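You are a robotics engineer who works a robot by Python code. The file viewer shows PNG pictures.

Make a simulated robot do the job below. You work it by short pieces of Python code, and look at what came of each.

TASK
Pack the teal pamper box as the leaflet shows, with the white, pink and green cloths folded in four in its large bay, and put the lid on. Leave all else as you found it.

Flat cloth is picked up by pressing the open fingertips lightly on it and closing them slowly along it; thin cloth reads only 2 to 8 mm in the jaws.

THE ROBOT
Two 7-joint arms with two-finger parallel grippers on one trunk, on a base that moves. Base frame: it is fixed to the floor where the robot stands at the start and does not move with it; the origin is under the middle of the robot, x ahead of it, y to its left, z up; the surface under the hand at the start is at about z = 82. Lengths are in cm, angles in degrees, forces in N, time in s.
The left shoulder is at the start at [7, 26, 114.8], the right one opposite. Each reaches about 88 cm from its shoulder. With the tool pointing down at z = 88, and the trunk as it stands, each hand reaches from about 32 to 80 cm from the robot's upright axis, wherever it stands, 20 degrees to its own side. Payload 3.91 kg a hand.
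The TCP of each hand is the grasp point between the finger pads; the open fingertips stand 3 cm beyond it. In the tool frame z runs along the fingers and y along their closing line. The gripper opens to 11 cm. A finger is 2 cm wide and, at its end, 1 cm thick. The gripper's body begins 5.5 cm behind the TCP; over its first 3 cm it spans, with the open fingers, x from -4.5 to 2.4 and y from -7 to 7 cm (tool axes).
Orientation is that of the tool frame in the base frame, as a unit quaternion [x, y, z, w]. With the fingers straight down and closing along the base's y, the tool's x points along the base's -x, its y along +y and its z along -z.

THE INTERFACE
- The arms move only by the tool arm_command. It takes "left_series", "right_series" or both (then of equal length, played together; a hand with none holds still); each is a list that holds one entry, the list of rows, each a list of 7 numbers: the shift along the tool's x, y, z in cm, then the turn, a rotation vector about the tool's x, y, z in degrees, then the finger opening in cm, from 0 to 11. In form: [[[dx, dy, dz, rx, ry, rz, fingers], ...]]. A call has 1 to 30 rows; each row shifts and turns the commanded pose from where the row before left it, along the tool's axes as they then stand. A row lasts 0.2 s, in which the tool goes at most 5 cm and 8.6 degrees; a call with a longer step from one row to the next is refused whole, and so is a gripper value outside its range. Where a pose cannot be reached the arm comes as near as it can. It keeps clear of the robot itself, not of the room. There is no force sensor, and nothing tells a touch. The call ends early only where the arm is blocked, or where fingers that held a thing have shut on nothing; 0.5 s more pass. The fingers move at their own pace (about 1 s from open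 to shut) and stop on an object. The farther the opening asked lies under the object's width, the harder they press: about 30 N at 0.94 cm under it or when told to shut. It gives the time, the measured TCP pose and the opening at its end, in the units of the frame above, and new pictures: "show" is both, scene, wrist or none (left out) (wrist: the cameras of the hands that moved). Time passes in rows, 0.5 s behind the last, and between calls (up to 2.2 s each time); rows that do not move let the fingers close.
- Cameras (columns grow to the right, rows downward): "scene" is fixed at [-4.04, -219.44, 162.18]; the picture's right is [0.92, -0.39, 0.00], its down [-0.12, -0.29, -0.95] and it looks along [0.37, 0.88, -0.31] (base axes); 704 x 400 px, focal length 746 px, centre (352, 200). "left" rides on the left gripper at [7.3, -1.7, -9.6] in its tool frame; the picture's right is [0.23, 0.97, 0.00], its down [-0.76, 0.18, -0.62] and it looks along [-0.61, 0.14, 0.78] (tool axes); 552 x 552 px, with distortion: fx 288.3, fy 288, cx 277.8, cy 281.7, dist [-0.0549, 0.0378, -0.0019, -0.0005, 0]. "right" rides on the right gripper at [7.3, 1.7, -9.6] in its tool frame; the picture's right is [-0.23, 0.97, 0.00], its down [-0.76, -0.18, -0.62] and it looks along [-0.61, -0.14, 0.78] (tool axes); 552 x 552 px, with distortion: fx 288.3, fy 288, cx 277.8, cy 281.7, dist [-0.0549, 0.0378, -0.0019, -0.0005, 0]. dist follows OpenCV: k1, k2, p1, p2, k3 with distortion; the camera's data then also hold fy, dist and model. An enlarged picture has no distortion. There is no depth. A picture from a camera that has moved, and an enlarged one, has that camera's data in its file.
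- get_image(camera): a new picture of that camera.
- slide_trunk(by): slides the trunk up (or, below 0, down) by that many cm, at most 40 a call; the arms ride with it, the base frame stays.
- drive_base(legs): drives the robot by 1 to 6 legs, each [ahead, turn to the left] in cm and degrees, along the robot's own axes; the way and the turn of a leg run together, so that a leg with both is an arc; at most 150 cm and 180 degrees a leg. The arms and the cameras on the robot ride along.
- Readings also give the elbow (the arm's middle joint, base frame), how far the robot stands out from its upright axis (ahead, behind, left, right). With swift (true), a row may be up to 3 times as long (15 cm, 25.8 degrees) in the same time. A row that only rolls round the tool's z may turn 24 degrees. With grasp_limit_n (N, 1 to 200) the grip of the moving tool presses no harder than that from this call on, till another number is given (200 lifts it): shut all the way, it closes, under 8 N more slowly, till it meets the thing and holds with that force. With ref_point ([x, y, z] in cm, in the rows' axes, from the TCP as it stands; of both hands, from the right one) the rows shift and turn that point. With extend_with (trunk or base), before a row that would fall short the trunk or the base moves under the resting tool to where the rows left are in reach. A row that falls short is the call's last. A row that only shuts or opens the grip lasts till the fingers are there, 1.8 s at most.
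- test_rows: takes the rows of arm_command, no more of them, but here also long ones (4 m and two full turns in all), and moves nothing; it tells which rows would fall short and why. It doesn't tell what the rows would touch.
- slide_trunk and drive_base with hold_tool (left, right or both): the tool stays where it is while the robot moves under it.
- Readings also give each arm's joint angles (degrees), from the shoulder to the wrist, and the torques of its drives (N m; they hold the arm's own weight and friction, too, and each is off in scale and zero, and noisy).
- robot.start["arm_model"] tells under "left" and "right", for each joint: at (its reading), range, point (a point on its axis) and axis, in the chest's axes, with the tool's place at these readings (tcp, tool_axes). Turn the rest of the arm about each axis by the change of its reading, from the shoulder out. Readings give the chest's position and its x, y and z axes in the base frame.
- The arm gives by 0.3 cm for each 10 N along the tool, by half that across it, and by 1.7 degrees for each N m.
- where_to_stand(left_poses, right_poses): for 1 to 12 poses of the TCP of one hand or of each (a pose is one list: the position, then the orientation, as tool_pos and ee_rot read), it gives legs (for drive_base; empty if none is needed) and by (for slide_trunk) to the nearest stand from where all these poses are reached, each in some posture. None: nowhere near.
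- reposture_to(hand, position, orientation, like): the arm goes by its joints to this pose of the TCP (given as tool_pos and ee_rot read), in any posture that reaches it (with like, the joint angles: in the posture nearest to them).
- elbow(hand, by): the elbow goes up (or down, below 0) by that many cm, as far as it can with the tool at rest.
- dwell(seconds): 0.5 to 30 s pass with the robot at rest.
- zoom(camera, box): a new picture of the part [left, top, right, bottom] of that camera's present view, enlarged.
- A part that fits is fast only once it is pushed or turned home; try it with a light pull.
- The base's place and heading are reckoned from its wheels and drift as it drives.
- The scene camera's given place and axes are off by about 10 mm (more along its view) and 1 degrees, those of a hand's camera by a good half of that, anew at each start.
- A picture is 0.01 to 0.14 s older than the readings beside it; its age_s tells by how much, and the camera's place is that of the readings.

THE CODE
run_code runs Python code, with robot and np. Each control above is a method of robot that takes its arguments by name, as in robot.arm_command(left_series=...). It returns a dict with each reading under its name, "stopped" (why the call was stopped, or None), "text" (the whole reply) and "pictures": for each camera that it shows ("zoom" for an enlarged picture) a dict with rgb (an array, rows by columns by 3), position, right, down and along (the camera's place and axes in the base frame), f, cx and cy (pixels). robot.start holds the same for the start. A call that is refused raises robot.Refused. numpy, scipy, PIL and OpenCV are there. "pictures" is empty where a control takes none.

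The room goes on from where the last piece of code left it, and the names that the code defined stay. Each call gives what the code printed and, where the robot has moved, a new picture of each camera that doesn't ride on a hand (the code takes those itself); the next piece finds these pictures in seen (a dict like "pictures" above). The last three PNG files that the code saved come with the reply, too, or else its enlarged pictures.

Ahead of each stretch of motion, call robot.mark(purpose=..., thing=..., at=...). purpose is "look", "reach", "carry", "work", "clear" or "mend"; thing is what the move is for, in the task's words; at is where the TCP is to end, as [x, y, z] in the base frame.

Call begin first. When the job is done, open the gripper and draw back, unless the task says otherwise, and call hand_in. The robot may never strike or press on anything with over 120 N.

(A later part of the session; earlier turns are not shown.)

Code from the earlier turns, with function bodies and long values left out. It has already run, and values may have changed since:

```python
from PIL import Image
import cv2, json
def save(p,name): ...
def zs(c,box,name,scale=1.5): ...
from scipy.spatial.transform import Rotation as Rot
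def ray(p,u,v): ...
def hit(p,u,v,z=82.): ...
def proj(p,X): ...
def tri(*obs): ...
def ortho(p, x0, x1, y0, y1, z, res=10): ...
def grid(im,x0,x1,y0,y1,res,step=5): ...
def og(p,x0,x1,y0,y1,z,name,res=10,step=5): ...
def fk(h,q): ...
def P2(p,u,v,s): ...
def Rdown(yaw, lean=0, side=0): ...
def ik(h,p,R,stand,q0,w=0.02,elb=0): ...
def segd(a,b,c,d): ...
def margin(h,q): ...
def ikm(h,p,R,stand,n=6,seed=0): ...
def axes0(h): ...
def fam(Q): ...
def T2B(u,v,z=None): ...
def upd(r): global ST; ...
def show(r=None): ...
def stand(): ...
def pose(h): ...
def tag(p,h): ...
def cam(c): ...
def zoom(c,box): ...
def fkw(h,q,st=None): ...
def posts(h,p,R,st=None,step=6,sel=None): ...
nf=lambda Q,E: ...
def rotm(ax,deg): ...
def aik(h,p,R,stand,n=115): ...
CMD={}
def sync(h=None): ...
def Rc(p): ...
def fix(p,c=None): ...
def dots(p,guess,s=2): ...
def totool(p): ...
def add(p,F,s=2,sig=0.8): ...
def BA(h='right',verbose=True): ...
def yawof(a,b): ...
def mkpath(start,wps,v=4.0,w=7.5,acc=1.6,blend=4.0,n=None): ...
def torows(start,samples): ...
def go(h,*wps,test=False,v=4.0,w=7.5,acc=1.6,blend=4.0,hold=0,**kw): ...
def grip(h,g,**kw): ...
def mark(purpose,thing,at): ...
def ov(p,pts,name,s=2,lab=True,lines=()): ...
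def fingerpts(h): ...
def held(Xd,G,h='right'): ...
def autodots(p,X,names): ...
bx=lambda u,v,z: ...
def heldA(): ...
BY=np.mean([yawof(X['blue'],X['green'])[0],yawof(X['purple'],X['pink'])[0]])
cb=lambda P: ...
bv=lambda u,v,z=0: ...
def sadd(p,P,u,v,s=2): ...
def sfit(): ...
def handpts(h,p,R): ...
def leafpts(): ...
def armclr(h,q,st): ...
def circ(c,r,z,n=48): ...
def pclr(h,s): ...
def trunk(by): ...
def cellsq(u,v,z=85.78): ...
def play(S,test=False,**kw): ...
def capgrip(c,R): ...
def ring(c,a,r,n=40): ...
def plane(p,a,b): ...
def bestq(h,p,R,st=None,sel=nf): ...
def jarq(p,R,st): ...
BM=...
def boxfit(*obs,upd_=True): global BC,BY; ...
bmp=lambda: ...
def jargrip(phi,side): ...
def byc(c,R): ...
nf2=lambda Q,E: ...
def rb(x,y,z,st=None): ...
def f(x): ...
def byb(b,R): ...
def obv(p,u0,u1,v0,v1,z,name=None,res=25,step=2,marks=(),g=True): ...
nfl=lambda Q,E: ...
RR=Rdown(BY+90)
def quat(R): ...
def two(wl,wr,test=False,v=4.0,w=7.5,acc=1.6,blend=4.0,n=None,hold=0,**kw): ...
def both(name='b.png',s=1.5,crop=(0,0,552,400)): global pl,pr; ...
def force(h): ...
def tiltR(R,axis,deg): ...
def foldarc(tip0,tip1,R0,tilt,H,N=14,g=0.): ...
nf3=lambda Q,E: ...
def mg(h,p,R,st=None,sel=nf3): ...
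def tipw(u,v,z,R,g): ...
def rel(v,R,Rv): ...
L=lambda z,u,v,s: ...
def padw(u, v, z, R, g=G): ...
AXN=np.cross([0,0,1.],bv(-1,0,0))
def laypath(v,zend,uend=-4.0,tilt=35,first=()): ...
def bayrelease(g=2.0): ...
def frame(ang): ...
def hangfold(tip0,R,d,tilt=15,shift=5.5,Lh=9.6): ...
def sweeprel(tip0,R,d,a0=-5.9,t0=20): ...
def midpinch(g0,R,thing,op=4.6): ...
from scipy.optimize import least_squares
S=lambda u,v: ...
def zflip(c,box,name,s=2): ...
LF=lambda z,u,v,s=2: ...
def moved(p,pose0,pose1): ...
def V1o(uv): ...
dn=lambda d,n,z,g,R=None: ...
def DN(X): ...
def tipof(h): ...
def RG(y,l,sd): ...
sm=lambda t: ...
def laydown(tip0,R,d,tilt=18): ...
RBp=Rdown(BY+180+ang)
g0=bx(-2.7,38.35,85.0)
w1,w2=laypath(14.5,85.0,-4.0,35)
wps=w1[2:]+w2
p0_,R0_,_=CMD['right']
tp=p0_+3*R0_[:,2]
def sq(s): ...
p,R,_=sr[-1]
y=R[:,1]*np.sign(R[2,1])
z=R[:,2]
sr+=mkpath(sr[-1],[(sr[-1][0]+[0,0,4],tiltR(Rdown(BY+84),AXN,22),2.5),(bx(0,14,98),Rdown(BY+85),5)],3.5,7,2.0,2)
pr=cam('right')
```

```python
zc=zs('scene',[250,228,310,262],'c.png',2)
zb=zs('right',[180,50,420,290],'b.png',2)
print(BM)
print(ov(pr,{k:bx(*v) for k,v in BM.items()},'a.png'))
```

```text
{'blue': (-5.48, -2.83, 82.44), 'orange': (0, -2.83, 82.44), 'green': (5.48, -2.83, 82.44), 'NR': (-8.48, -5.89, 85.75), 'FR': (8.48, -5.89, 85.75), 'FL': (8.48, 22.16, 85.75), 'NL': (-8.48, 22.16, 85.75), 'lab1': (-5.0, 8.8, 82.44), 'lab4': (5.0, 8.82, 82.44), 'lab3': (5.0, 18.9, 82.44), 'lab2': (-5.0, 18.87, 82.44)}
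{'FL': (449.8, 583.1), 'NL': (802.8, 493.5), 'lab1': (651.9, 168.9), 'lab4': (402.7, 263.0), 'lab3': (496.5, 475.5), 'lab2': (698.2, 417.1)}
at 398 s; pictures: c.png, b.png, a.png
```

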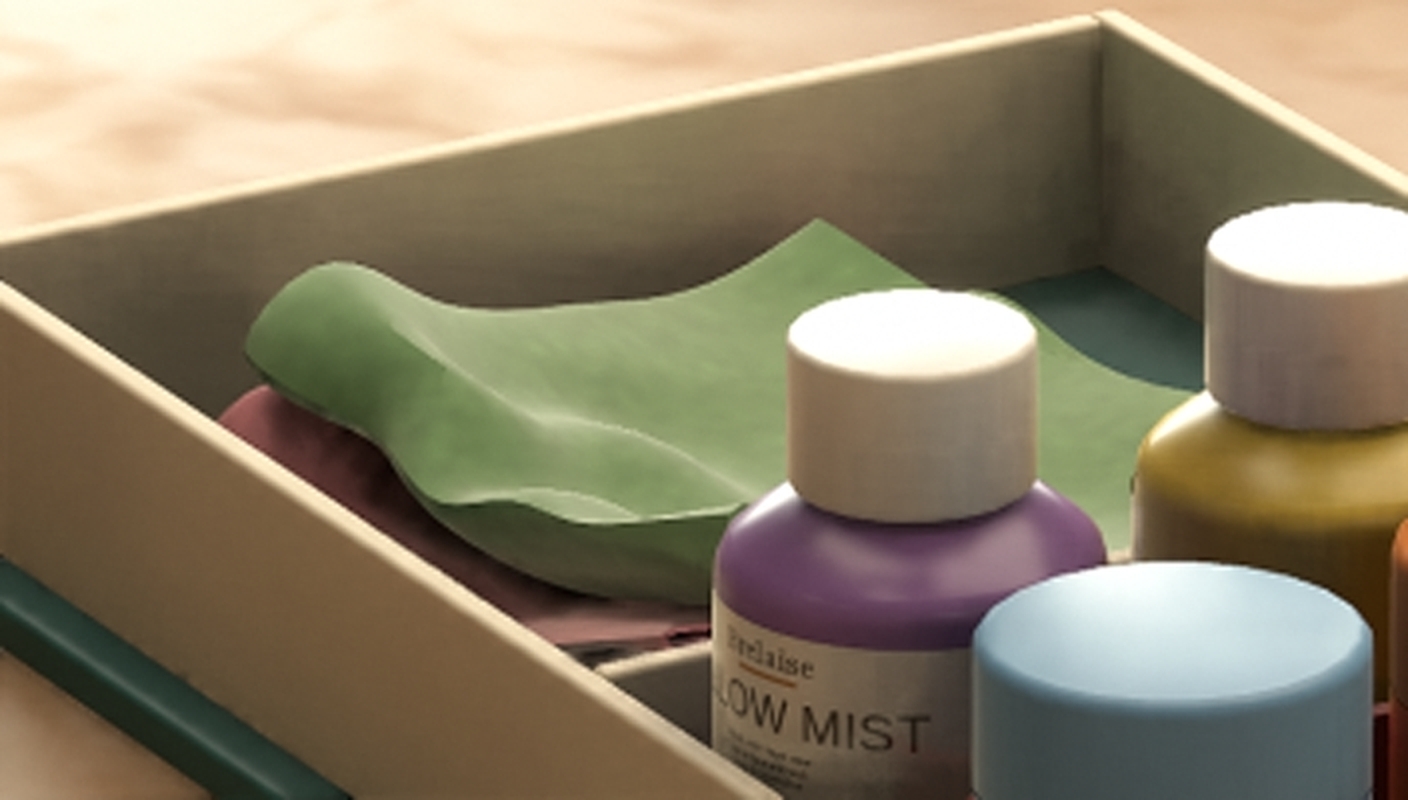

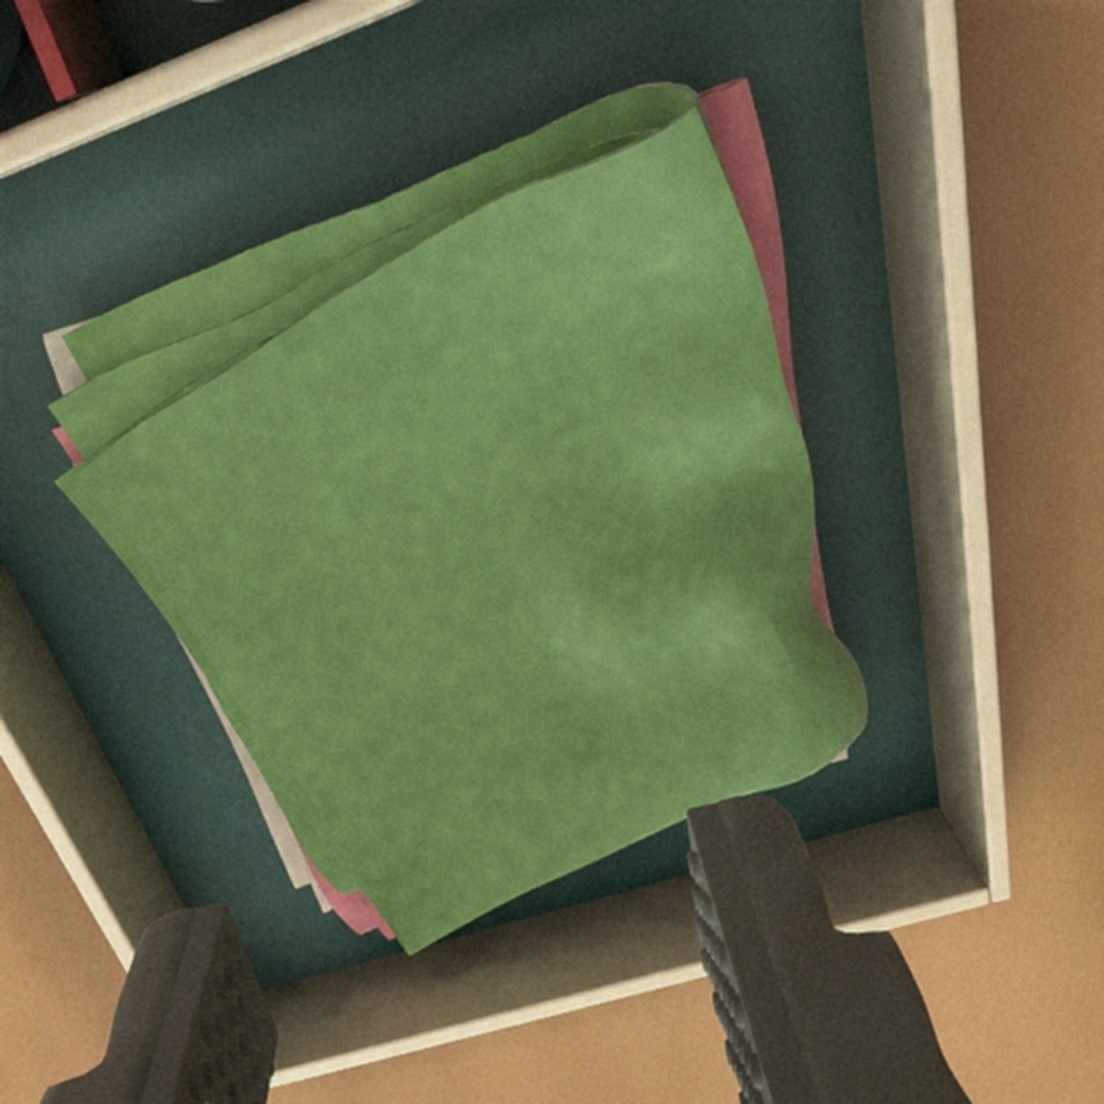

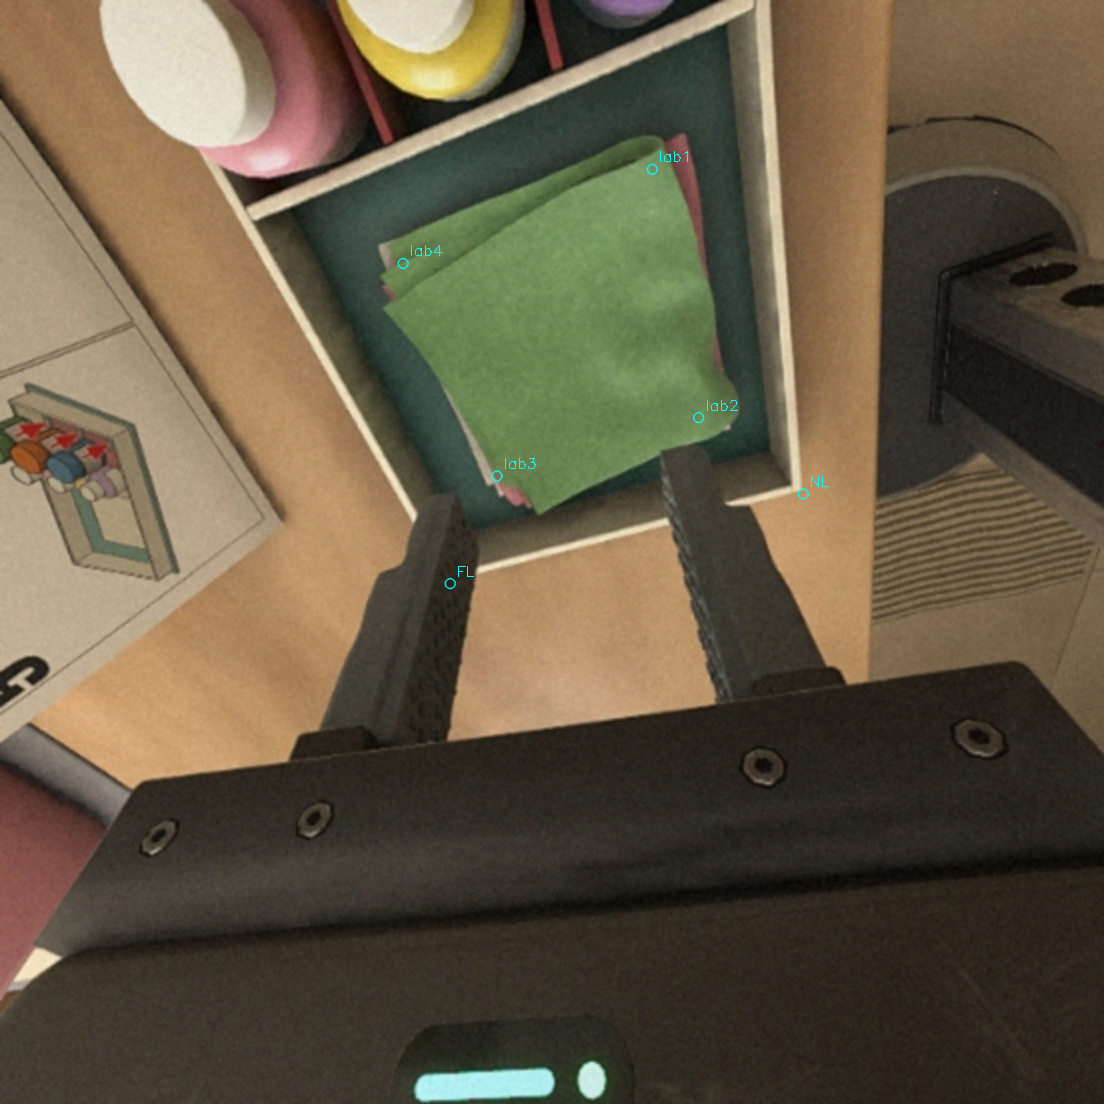

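```python
RP=Rdown(BY+4); gp=7.0
wps=[tipw(-3.2,13.8,91,Rdown(BY+20),gp),tipw(-3.4,13.8,87.5,RP,gp),tipw(-4.0,13.8,83.15,RP,gp)]
s=mkpath(CMD['right'],wps,3,7.5,.8,2); print(len(s),[cb(p+3*R[:,2]).round(1).tolist() for p,R,g in s[-8:]])
H=np.array([cb(x) for p,R,g in s for x in handpts('right',p,R)]); print(H[H[:,1]<6][:,2].min() if (H[:,1]<6).any() else None)
play({'right':list(s)},True)
```

```text
16 [[-2.6, 13.8, 91.7], [-3.0, 13.8, 91.3], [-3.2, 13.8, 90.3], [-3.3, 13.8, 88.7], [-3.5, 13.8, 86.8], [-3.8, 13.8, 84.9], [-3.9, 13.8, 83.6], [-4.0, 13.8, 83.2]]
104.67698937813013
16 every row is in reach
at 398 s; pictures: scene
```

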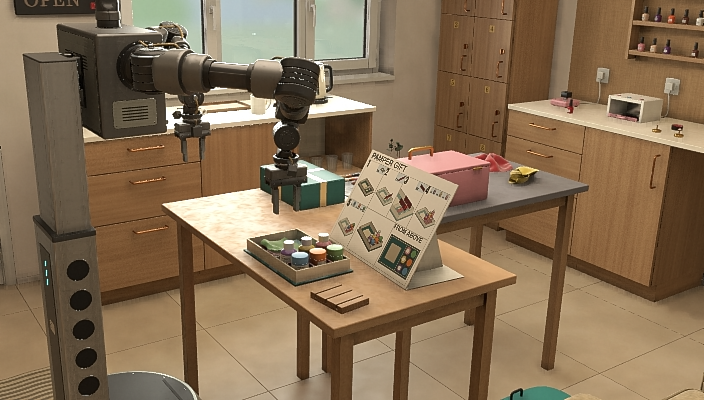

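```python
s2=s[:-3]+[tipw(u,13.8,z,RP,gp) for u,z in ((-3.7,85.4),(-3.85,84.4),(-3.95,83.7),(-4,83.3),(-4,83.15))]
mark('work','folded cloths',s2[-1][0])
play({'right':list(s2)})
mark('clear','folded cloths',bx(-1,16,97))
go('right',tipw(-4,13.8,88.5,RP,gp),tipw(0,16,95,Rdown(BY+10,3),gp),v=3,acc=1.2,blend=2.5)
pr=cam('right'); Image.fromarray(pr['rgb'][::-1,::-1]).resize((1104,1104),Image.LANCZOS).crop((0,300,1104,1104)).save('b.png')
zc=zs('scene',[250,228,310,262],'c.png',2)
```

```text
right rows 18 at [ 51.49 -28.12  86.3 ] err [0.11 0.01 0.15] rot [-0.08 -0.24  0.05] gap 6.85 q [73.1, 53.3, -119.9, 113.4, -52.1, -25.7, 141.3] trunk 135.15
["right joints allow a turn about the tool's z of: [30.0, -310.0]"]
right rows 7 at [ 54.65 -25.2   97.88] err [ 0.07 -0.11 -0.12] rot [0.3  0.02 0.01] gap 6.85 q [90.7, 53.7, -117.2, 125.1, -65.5, -17.1, 149.2] trunk 134.88
["right joints allow a turn about the tool's z of: [20.0, -320.0]"]
at 404 s; pictures: scene, b.png, c.png
```

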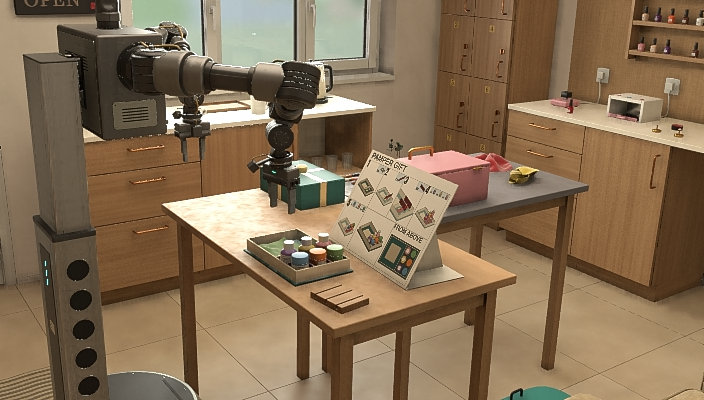

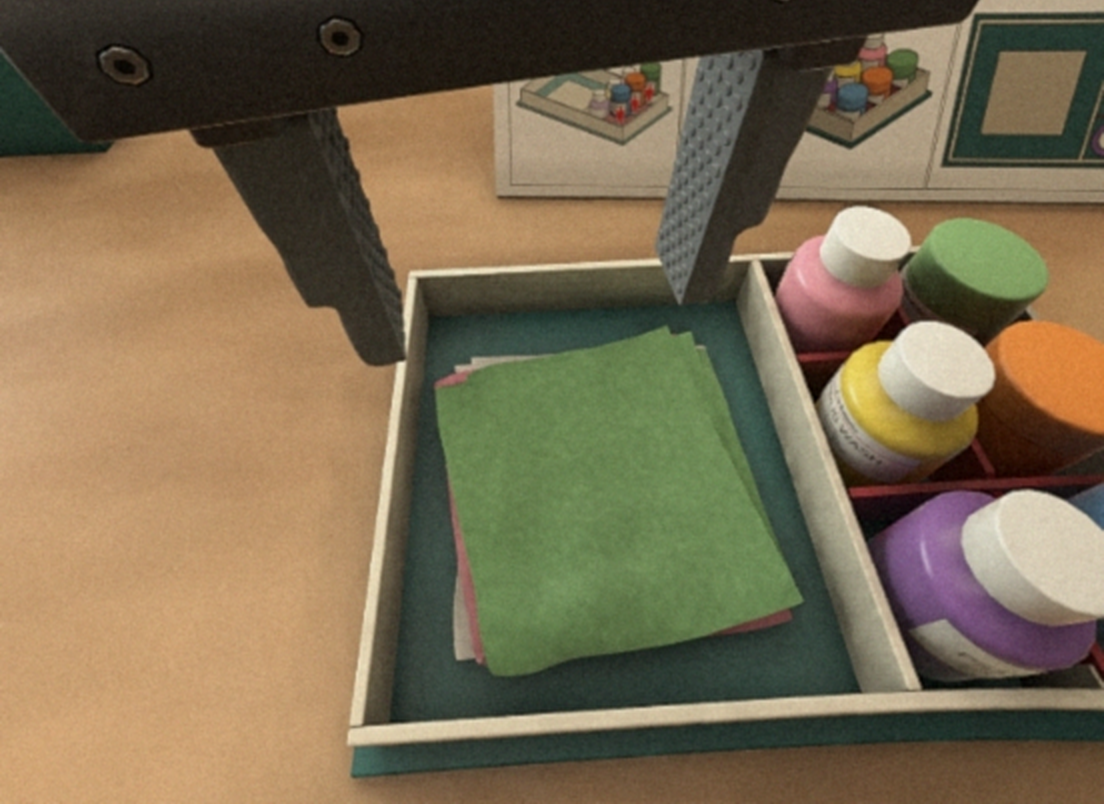

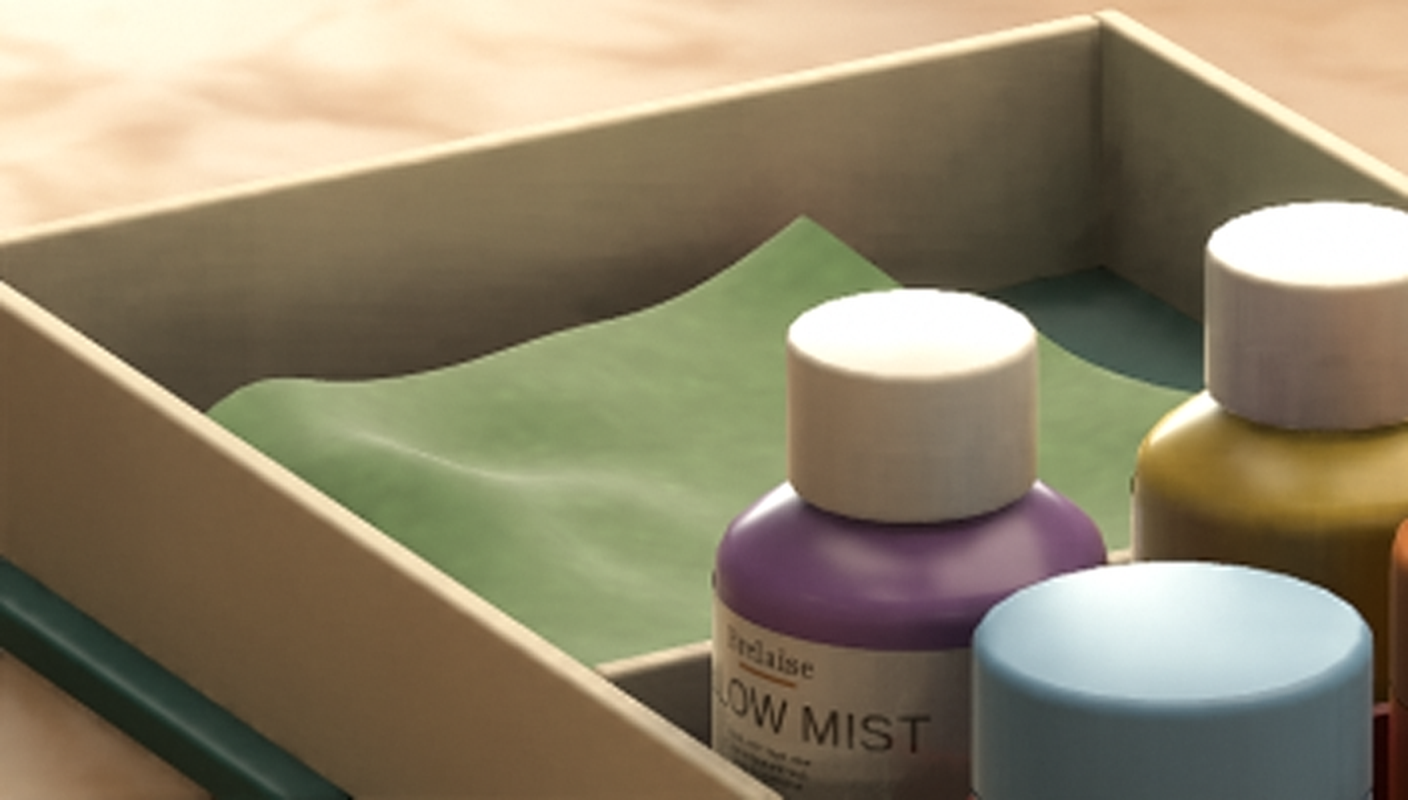

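```python
zprev=zb
def zat(c,P,half=22):
    p=cam(c); u,v=proj(fix(p),P)[0]; return zoom(c,[u-half,v-half,u+half,v+half])
def panel(items,name,s=1):
    ims=[]
    for z,P in items:
        im=cv2.resize(z['rgb'],None,fx=s,fy=s,interpolation=cv2.INTER_CUBIC) if s!=1 else z['rgb'].copy()
        for X in np.atleast_2d(P):
            u,v=(proj(fix(z),X)[0]+.5)*s-.5; cv2.drawMarker(im,(int(round(u)),int(round(v))),(0,255,255),cv2.MARKER_CROSS,14,1); print(np.round([u,v],1),end=' ')
        print(); ims.append(im)
    Image.fromarray(np.hstack(ims)).save(name)
Z={k:zat('right',bx(*P),40) for k,P in (('NL',BM['NL']),('FL',BM['FL']),('NP',(-8.48,5.7,85.75)),('FP',(8.48,5.7,85.75)))}
panel([(Z['NL'],bx(*BM['NL'])),(Z['FL'],bx(*BM['FL']))],'a.png')
panel([(Z['NP'],[bx(-8.48,5.7,85.75),bx(-8.48,3,85.75)]),(Z['FP'],[bx(8.48,5.7,85.75),bx(8.48,8,85.75)])],'b.png')
```

```text
Traceback (most recent call last):
  File "code180", line 12, in <module>
    Z={k:zat('right',bx(*P),40) for k,P in (('NL',BM['NL']),('FL',BM['FL']),('NP',(-8.48,5.7,85.75)),('FP',(8.48,5.7,85.75)))}
         ~~~^^^^^^^^^^^^^^^^^^^
  File "code180", line 3, in zat
    p=cam(c); u,v=proj(fix(p),P)[0]; return zoom(c,[u-half,v-half,u+half,v+half])
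                                            ~~~~^^^^^^^^^^^^^^^^^^^^^^^^^^^^^^^^^
  File "code13", line 13, in zoom
    r=robot.zoom(camera=c,box=[float(b) for b in box]); p=r['pictures']['zoom']
Refused: -12.681636559289018 is not a number from 0 to 552
at 404 s; pictures: none, as the robot has not moved
```

```python
def zat(c,P,half=22):
    p=cam(c); u,v=proj(fix(p),P)[0]; Hh,Ww=p['rgb'].shape[:2]; u=np.clip(u,half,Ww-half); v=np.clip(v,half,Hh-half); return zoom(c,[u-half,v-half,u+half,v+half])
Z={k:zat('right',bx(*P),45) for k,P in (('NL',BM['NL']),('FL',BM['FL']),('NP',(-8.48,5.7,85.75)),('FP',(8.48,5.7,85.75)))}
panel([(Z['NL'],bx(*BM['NL'])),(Z['FL'],bx(*BM['FL']))],'a.png',1.5)
panel([(Z['NP'],[bx(-8.48,5.7,85.75),bx(-8.48,3,85.75)]),(Z['FP'],[bx(8.48,5.7,85.75),bx(8.48,8,85.75)])],'b.png',1.5)
```

```text
[413.4 250.9] 
[411.2 414.6] 
[412.7 410.4] [-10.1 439. ] 
[417.8 413.4] [633.9 403.1]
at 404 s; pictures: a.png, b.png
```

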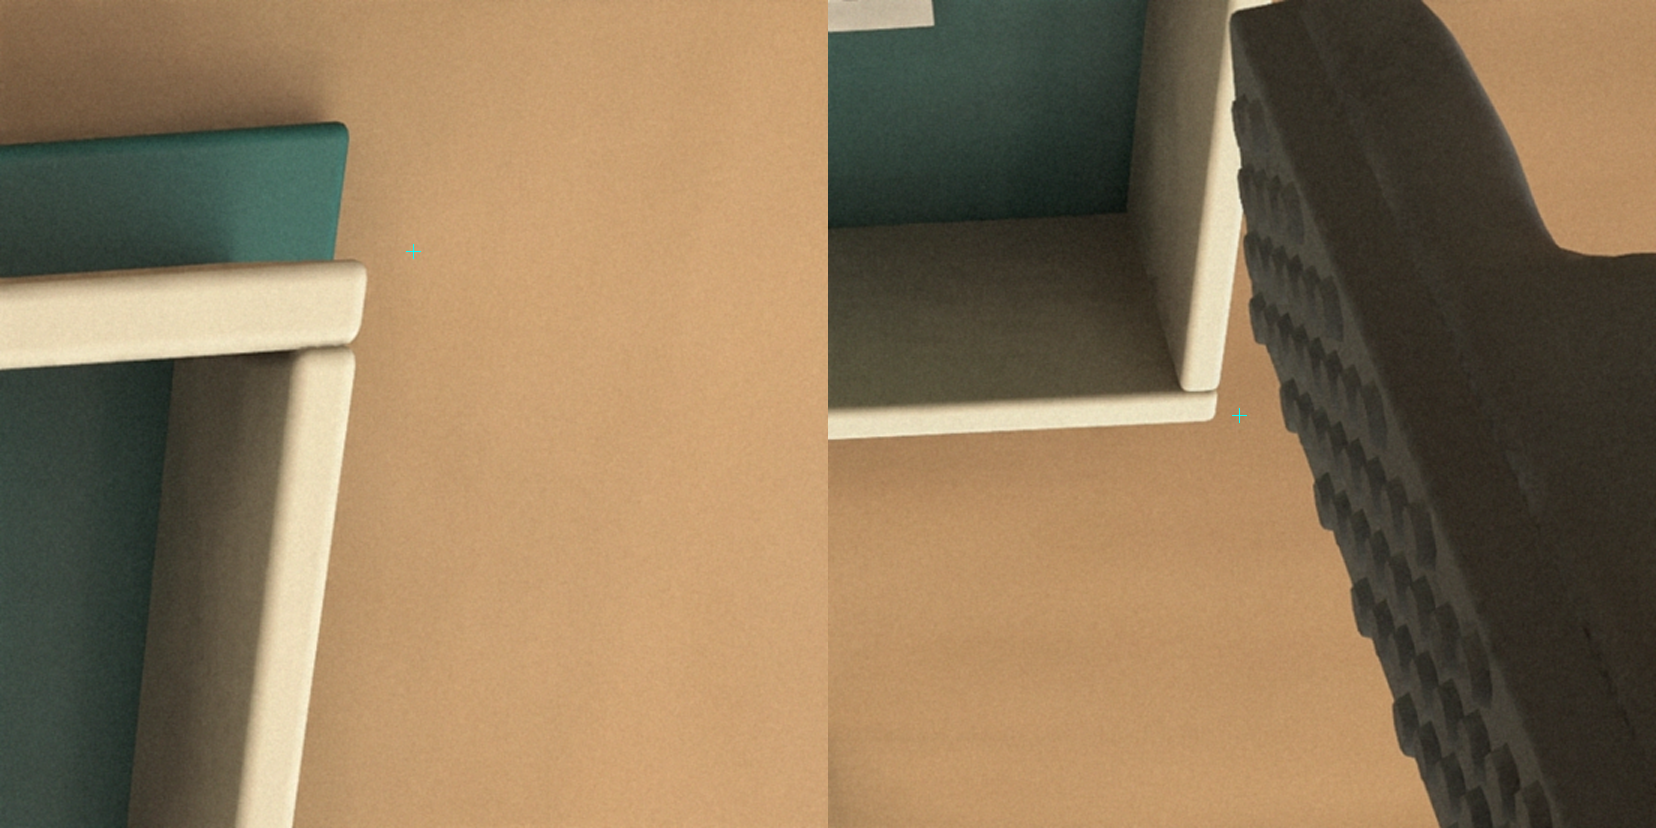

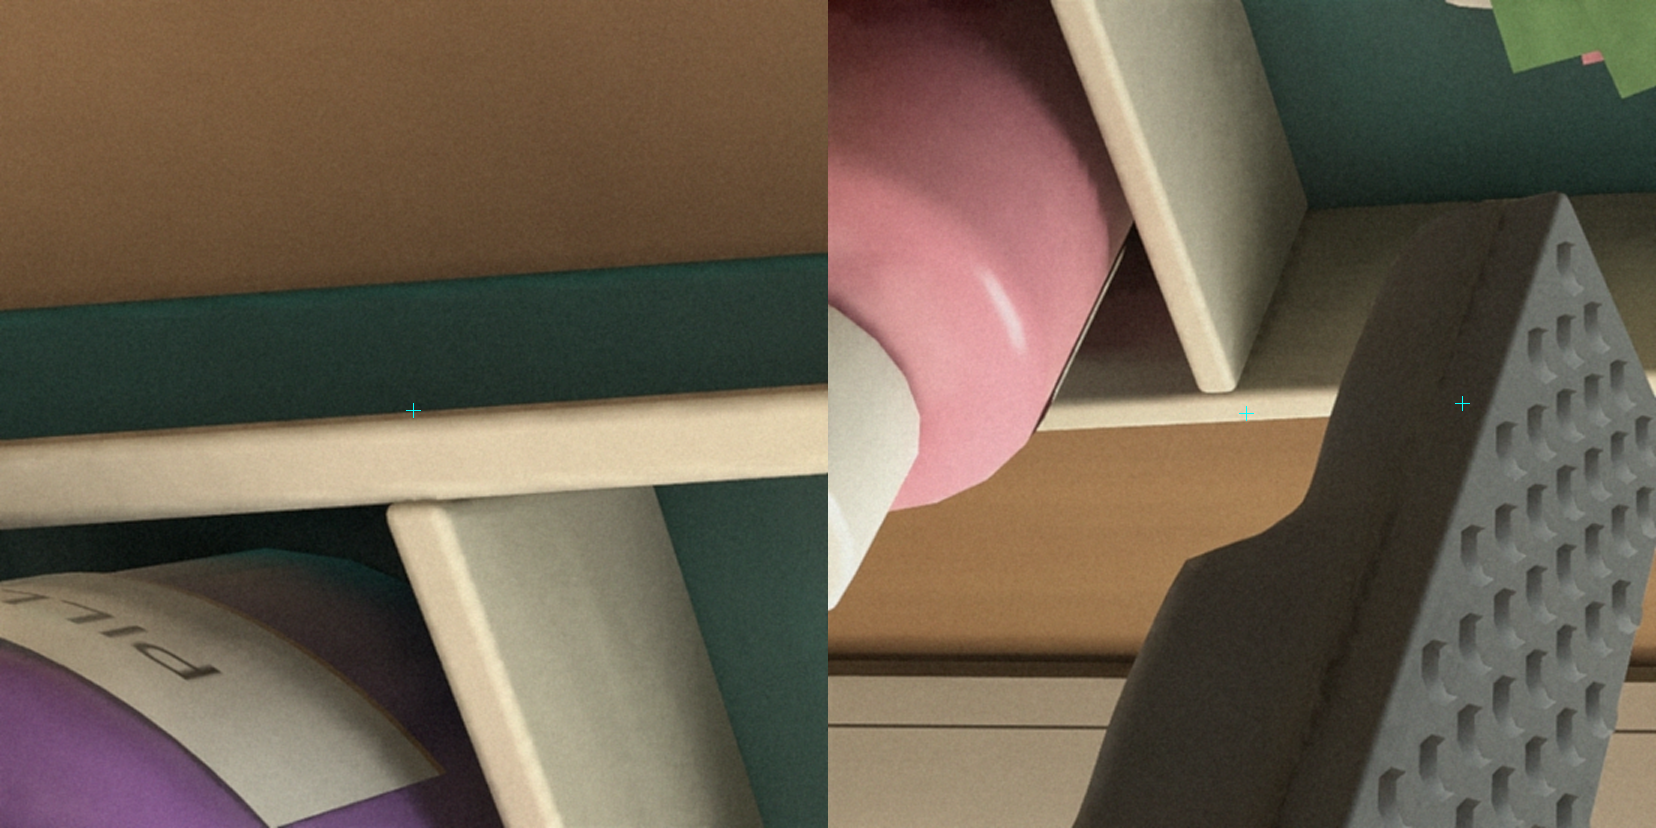

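```python
for nm,z,uv in (('NL',Z['NL'],(368,261)),('FL',Z['FL'],(387,421)),('nearwall',Z['NP'],(413,414)),('nearwall2',Z['NP'],(10,442)),('farwall',Z['FP'],(418,420)),('Pn',Z['NP'],(412,505)),('Pf',Z['FP'],(389,390))):
    print(nm,cb(hit(*L(z,*uv,1.5),85.76)).round(2))
print('flange',cb(hit(*L(Z['NL'],350,122,1.5),82.44)).round(2),cb(hit(*L(Z['NP'],413,282,1.5),82.44)).round(2))
print('prev NL',cb(hit(*L(zprev,1010,899,2),85.76)).round(2),'tri',cb(tri(L(zprev,1010,899,2),L(Z['NL'],368,261,1.5))[0]).round(2))
st=stand()
for cz in (125,130,135):
  s_=(st[0],st[1],st[2],cz); print(cz)
  for y,l in ((20,20),(35,20),(35,28),(50,25),(20,30),(50,35),(90,20)):
    R=Rdown(BY+y,l); f=lambda u,v,z:(lambda b:(b[0],int(b[1][3])) if b else None)(bestq('right',*tipw(u,v,z,R,0)[:2],s_,nf3))
    print('  ',y,l,f(32.6,60,91.2),f(32.6,60,101),f(5,35,102),f(0,8,101),f(0,8,91.7))
```

```text
NL [-8.45 21.89 85.76]
FL [ 8.54 21.92 85.76]
nearwall [-8.46  5.7  85.76]
nearwall2 [-8.46  3.12 85.76]
farwall [ 8.56  5.68 85.76]
Pn [-8.03  5.48 85.76]
Pf [ 8.14  5.5  85.76]
flange [-9.15 22.56 82.44] [-9.14  4.44 82.44]
prev NL [-8.43 21.99 85.76] tri [-8.42 21.87 85.88]
125
   20 20 None None None (5, 138) None
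   35 20 None (0, 15) (8, 136) None (14, 130)
   35 28 (6, 26) (6, 24) (3, 140) None None
   50 25 (3, 16) (4, 37) (7, 136) None (12, 125)
   20 30 (7, 32) (6, 31) (0, 144) None (8, 135)
   50 35 (14, 37) (16, 45) (3, 140) None None
   90 20 None None (20, 123) (13, 118) (23, 115)
130
   20 20 None None None (7, 136) (15, 129)
   35 20 None (0, 16) None None (18, 125)
   35 28 (4, 23) (7, 27) (5, 138) None (18, 125)
   50 25 None (4, 18) (1, 134) (6, 128) (23, 121)
   20 30 (5, 28) (7, 32) None None None
   50 35 (11, 32) (16, 42) (6, 138) None (24, 119)
   90 20 None None (21, 122) (15, 117) (28, 111)
135
   20 20 None None None None (21, 122)
   35 20 None None None (9, 129) (24, 119)
   35 28 None (6, 26) (9, 135) (14, 130) (24, 119)
   50 25 None (3, 16) None (19, 124) (28, 115)
   20 30 (0, 16) (7, 32) None None (20, 124)
   50 35 (5, 22) (14, 37) None None (31, 112)
   90 20 None None (24, 120) (23, 114) (29, 105)
at 404 s; pictures: none, as the robot has not moved
```

```python
def f(R,u,v,z,cz):
    b=bestq('right',*tipw(u,v,z,R,0)[:2],(st[0],st[1],st[2],cz),nf4); return (b[0],int(b[1][3])) if b else None
nf4=lambda Q,E:(Q[:,1]<100)&(Q[:,2]<0)&(E[:,2]>108)
for y,l in ((35,30),(40,35),(50,30),(50,35),(60,35),(60,42),(45,42)):
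    R=Rdown(BY+y,l)
    print(y,l,'pick',f(R,32.6,60,91.4,124),f(R,32.6,60,91.4,128),'| 140:',f(R,28,58,102,139),f(R,5,40,102,139),f(R,0,20,102,139),f(R,0,8,102,139),f(R,0,8,96,139),f(R,0,8,92,139),'| 143',f(R,0,8,102,142.5))
```

```text
35 30 pick (8, 29) (7, 28) | 140: (19, 53) (14, 129) (6, 138) None (24, 119) (30, 114) | 143 (21, 123)
40 35 pick (15, 41) (13, 35) | 140: (23, 60) (13, 130) (7, 137) (19, 125) (26, 117) (32, 111) | 143 (23, 120)
50 30 pick (8, 34) (6, 19) | 140: (20, 51) (17, 127) (10, 134) (23, 121) (29, 114) (35, 109) | 143 (26, 117)
50 35 pick (15, 39) (13, 35) | 140: (24, 58) (15, 128) None (23, 121) (31, 113) (36, 107) | 143 (27, 116)
60 35 pick (13, 37) (11, 32) | 140: (24, 54) (18, 125) (14, 130) (28, 115) (35, 109) (40, 104) | 143 (32, 112)
60 42 pick (20, 44) (18, 39) | 140: (29, 61) (17, 126) (16, 128) (30, 114) (38, 105) (43, 100) | 143 (35, 109)
45 42 pick (22, 52) (20, 47) | 140: (29, 67) (13, 131) (10, 134) (22, 121) (30, 113) (37, 107) | 143 (27, 117)
at 404 s; pictures: none, as the robot has not moved
```

```python
RK=Rdown(BY+55,35)
wps=[tipw(8,29,101,Rdown(BY+30,20),7),tipw(22,45.5,106,RK,7.5)]
s=mkpath(CMD['right'],wps); print(pclr('right',s))
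play({'right':s+[tipw(29.5,55.5,105,RK,6)]},True)
mark('reach','lid',bx(31.6,58.6,93.8))
play({'right':list(s)})
pr=cam('right'); Image.fromarray(pr['rgb'][::-1,::-1]).resize((1104,1104),Image.LANCZOS).crop((0,300,1104,1104)).save('b.png')
```

```text
18.8068850295993
13 every row is in reach
right rows 12 at [ 68.29   7.23 108.45] err [-0.02 -0.08 -0.01] rot [ 0.17 -0.04 -0.12] gap 7.45 q [91.4, 25.4, -102.6, 95.5, -43.8, -9.3, 103.6] trunk 135.08
["right joints allow a turn about the tool's z of: [80.0, -290.0]"]
at 407 s; pictures: scene, b.png
```

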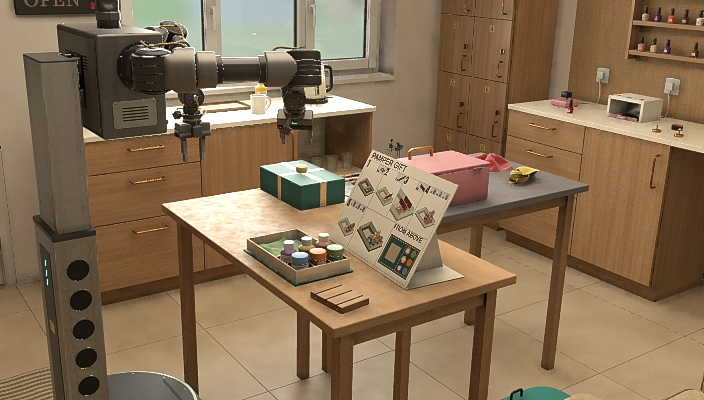

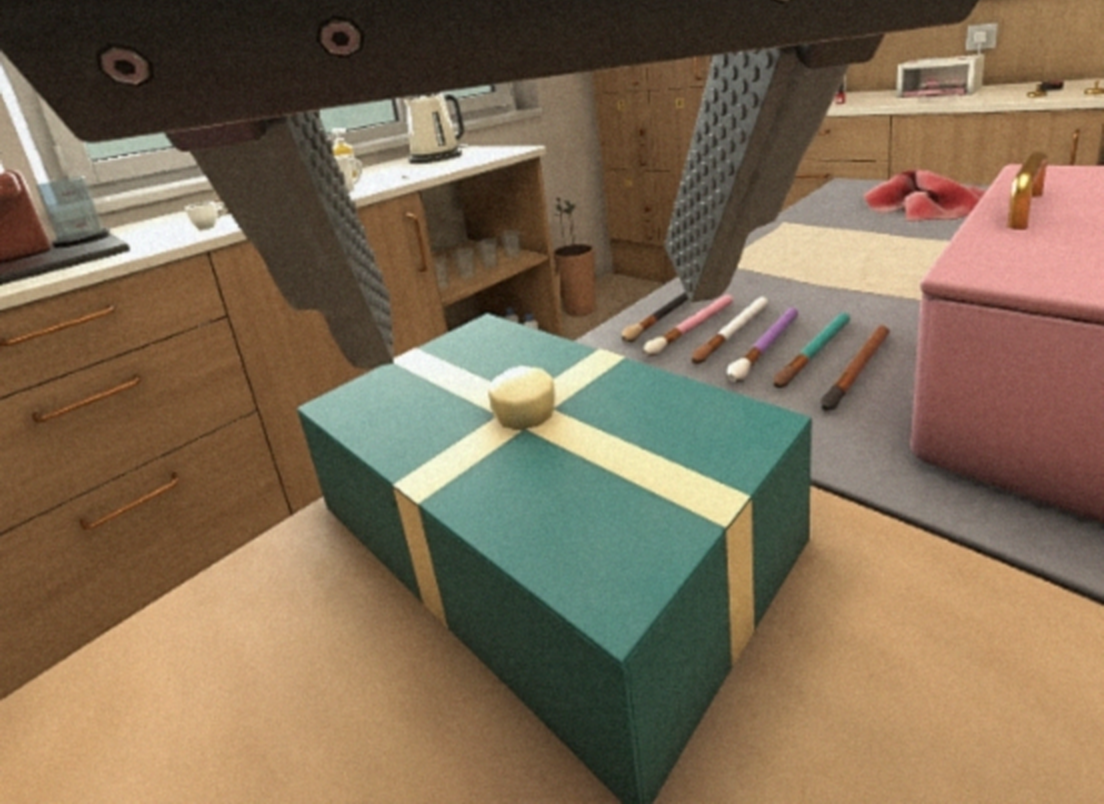

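```python
LC={'NRt':(23.8,45.7,90.7),'FRt':(41.6,45.7,90.7),'FLt':(41.6,74.6,90.7),'NLt':(23.8,74.6,90.7),'NRb':(23.8,45.7,81.95),'FRb':(41.6,45.7,81.95),'NLb':(23.8,74.6,81.95),'K':(32.7,60.1,92)}
ZL={k:zat('right',bx(*P),30) for k,P in LC.items()}
def sheet(keys,name,ZZ,PP):
    ims=[]
    for k in keys:
        z=ZZ[k]; im=z['rgb'].copy(); im=np.clip(255*(im/255.)**.7,0,255).astype(np.uint8); u,v=proj(fix(z),PP[k])[0]
        cv2.drawMarker(im,(int(round(u)),int(round(v))),(255,0,0),cv2.MARKER_CROSS,10,1); cv2.putText(im,'%s %.0f,%.0f'%(k,u,v),(5,20),0,.6,(255,255,0),1); ims.append(im)
    while len(ims)%2: ims.append(ims[-1]*0)
    Image.fromarray(np.vstack([np.hstack(ims[i:i+2]) for i in range(0,len(ims),2)])).save(name)
PP={k:bx(*P) for k,P in LC.items()}
sheet(['NRt','FRt','FLt','NLt'],'a.png',ZL,PP); sheet(['NRb','FRb','NLb','K'],'b.png',ZL,PP)
```

```text
at 407 s; pictures: a.png, b.png
```

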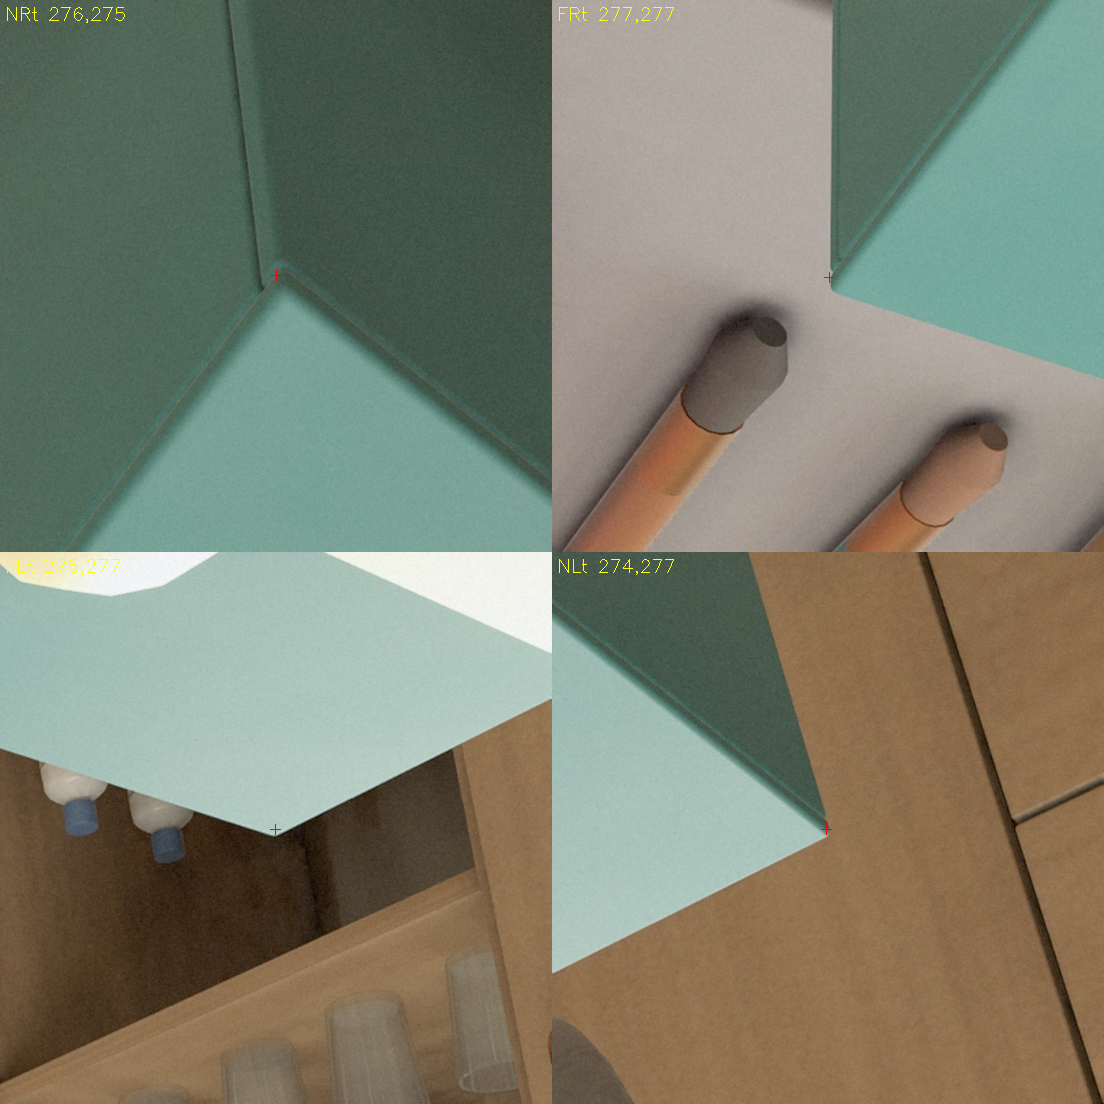

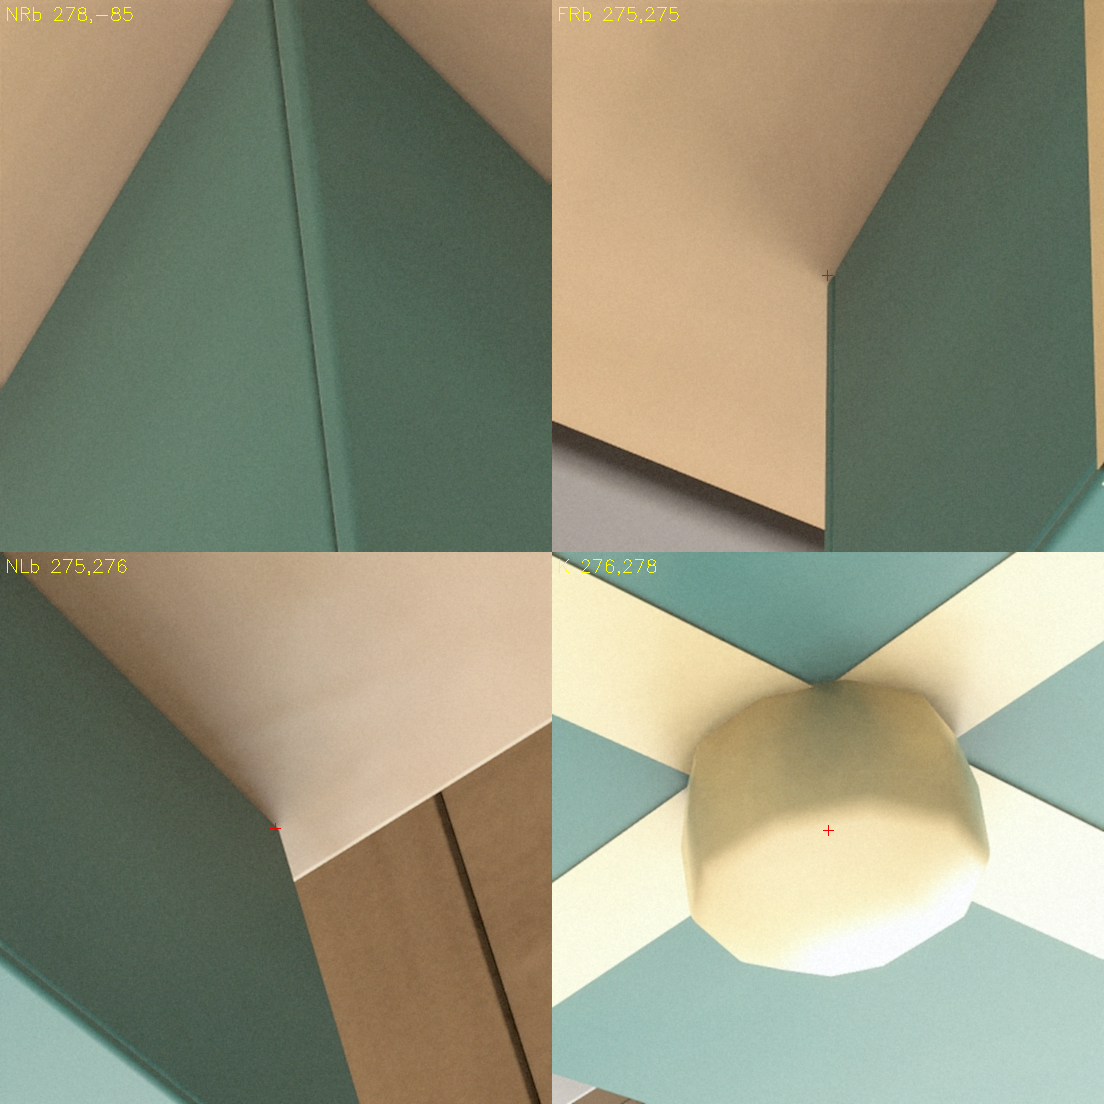

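```python
obs={'NRt':(282,283),'FRt':(279,291),'FLt':(275,285),'NLt':(277,283),'FRb':(277,277),'NLb':(277,277)}
SG={'NR':(-1,-1),'FR':(1,-1),'FL':(1,1),'NL':(-1,1)}
def lidpt(x,k):
    s=SG[k[:2]]; q=Rot.from_euler('z',x[2],degrees=True).apply([s[0]*x[3],s[1]*x[4],0]); return bx(x[0]+q[0],x[1]+q[1],x[5] if k[2]=='t' else 81.95)
sol=least_squares(lambda x:np.concatenate([proj(fix(ZL[k]),lidpt(x,k))[0]-uv for k,uv in obs.items()]),[32.7,60.1,0,8.9,14.45,90.7]); LX=sol.x
print(LX.round(2),sol.fun.round(1))
zK=ZL['K']; K=bx(LX[0],LX[1],92); dist=np.linalg.norm(K-fix(zK)['position']); print('knob width',(990-682)/zK['f']*dist,'dist',dist)
for z_ in (90.75,91.5,92.3,93,93.3): print(z_,proj(fix(zK),bx(LX[0],LX[1],z_))[0].round())
```

```text
[32.7  60.17 -0.01  8.94 14.44 90.83] [ 0.8  2.4 -1.5 -3.2 -0.3 -1.2  1.6  0.4 -1.4  1.1  0.5 -1.5]
knob width 4.409666448706333 dist 37.52941124023997
90.75 [266. 201.]
91.5 [274. 248.]
92.3 [282. 298.]
93 [289. 343.]
93.3 [292. 362.]
at 407 s; pictures: none, as the robot has not moved
```

```python
hK=frame(55); tipK=bx(LX[0],LX[1],91.6)+0.75*hK; gK=tipK-3*RK[:,2]; preK=gK-3.8*RK[:,2]
go('right',(preK+[0,0,7],RK,6.5),test=True)
mark('reach','lid',gK)
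go('right',(preK+[0,0,7],RK,6.5),v=3.5,acc=1.3)
trunk(-7)
pr=cam('right'); 
tp=tipK; Ls=[[tp+RK@np.array([x,s*3.25,z]) for x,z in ((1,-2),(1,0),(-1,0),(-1,-2))] for s in (1,-1)]+[[bx(LX[0]+2.2*np.cos(a),LX[1]+2.2*np.sin(a),z_) for a in np.linspace(0,6.29,40)] for z_ in (92.6,)]
ov(pr,{k:lidpt(LX,k) for k in ('FRt','FLt','NLt','NRt')},'a.png',lines=Ls)
go('right',(gK,RK,6.5),test=True)
```

```text
7 every row is in reach
right rows 8 at [ 74.55  22.76 104.26] err [-0.09 -0.04  0.09] rot [0.43 0.1  0.11] gap 6.55 q [85.4, -4.6, -106.0, 45.0, -39.9, 7.9, 92.6] trunk 135.16
["right joints allow a turn about the tool's z of: [170.0, -300.0]"]
trunk [7.55, -2.84, 128.24] None [74.56, 22.67, 97.33] [38.2, 28.52, 93.02]
3 every row is in reach
at 410 s; pictures: scene, a.png
```

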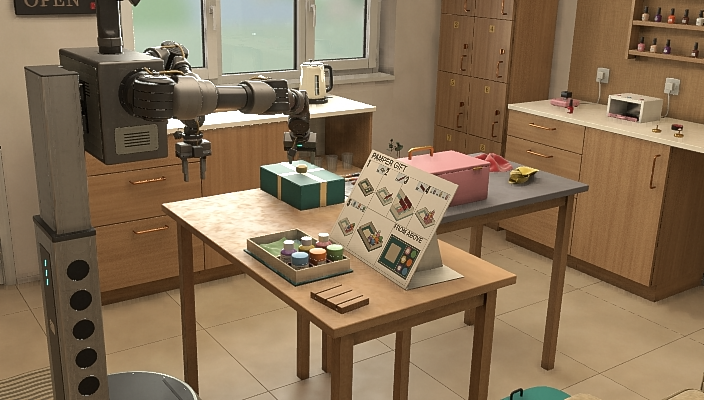

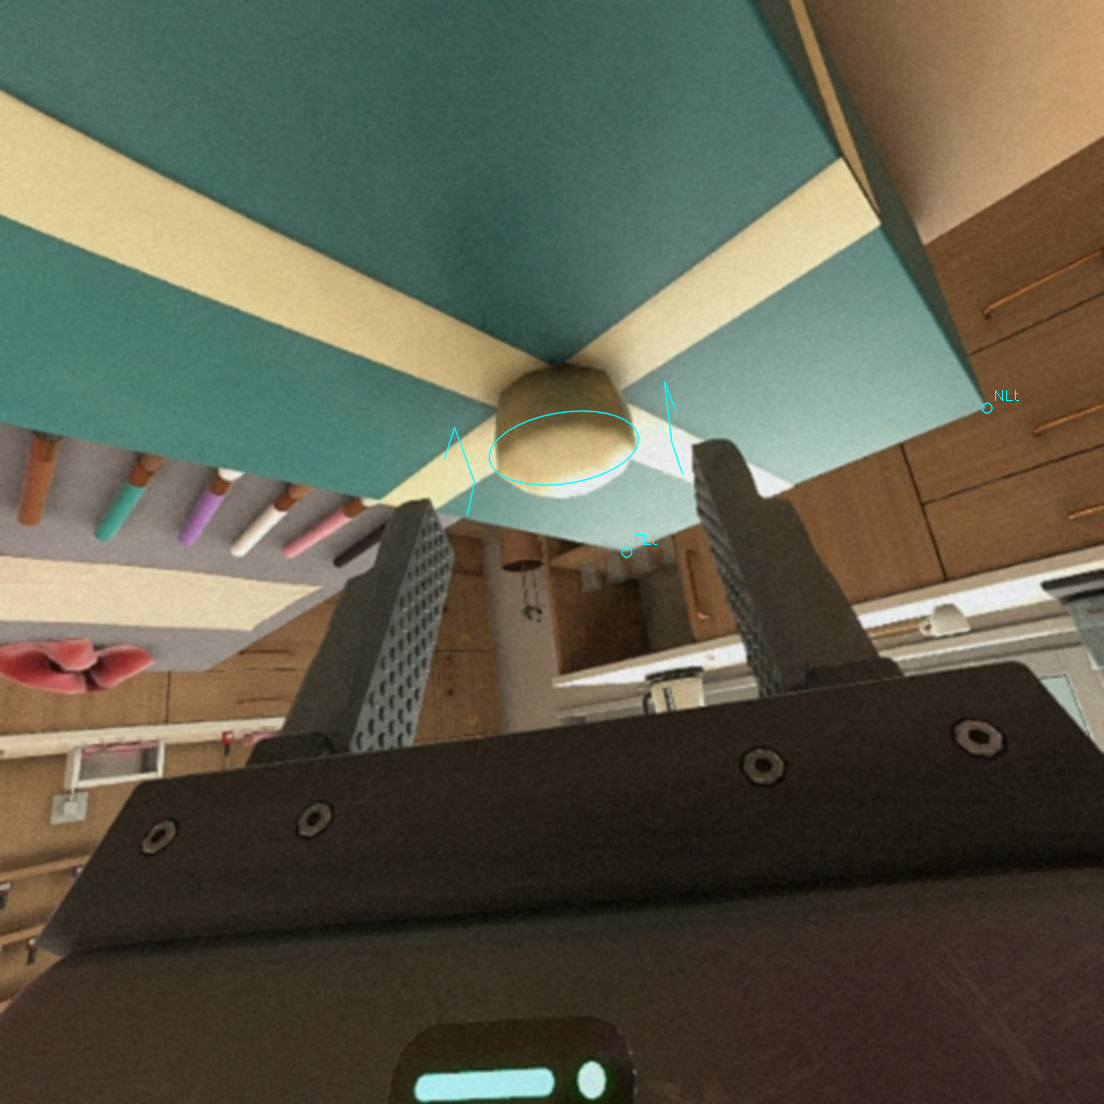

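```python
go('right',(gK,RK,6.5),v=1.5,acc=.6)
play({'right':[(gK,RK,g) for g in (5.6,4.8,4.0,0,0)]})
pG=cam('right'); poseG=pose('right')
def lidedges(T=None):
    return [[lidpt(LX,k+'t') for k in ('NR','FR','FL','NL','NR')]]
ov(pG,{k:lidpt(LX,k) for k in ('FRt','FLt','NLt','NRt')},'a.png')
ZG={k:zat('right',lidpt(LX,k),25) for k in ('NLt','FLt')}
ZG['ribN']=zat('right',bx(LX[0]-LX[3],LX[1],LX[5]),45); ZG['ribF']=zat('right',bx(LX[0]+LX[3],LX[1],LX[5]),45)
sheet(list(ZG),'b.png',ZG,{'NLt':lidpt(LX,'NLt'),'FLt':lidpt(LX,'FLt'),'ribN':bx(LX[0]-LX[3],LX[1],LX[5]),'ribF':bx(LX[0]+LX[3],LX[1],LX[5])})
```

```text
right rows 5 at [75.42 24.83 93.97] err [ 0.   -0.   -0.09] rot [ 0.02  0.17 -0.15] gap 6.55 q [80.6, -15.6, -113.4, 22.1, -36.8, 19.5, 89.5] trunk 128.24
["right joints allow a turn about the tool's z of: [90.0, -290.0]"]
right rows 5 at [75.43 24.89 93.96] err [ 0.01  0.06 -0.1 ] rot [-0.05  0.21  0.02] gap 4.08 q [80.5, -16.1, -114.1, 21.0, -36.6, 20.4, 89.7] trunk 128.24
["right joints allow a turn about the tool's z of: [90.0, -290.0]"]
at 414 s; pictures: scene, a.png, b.png
```

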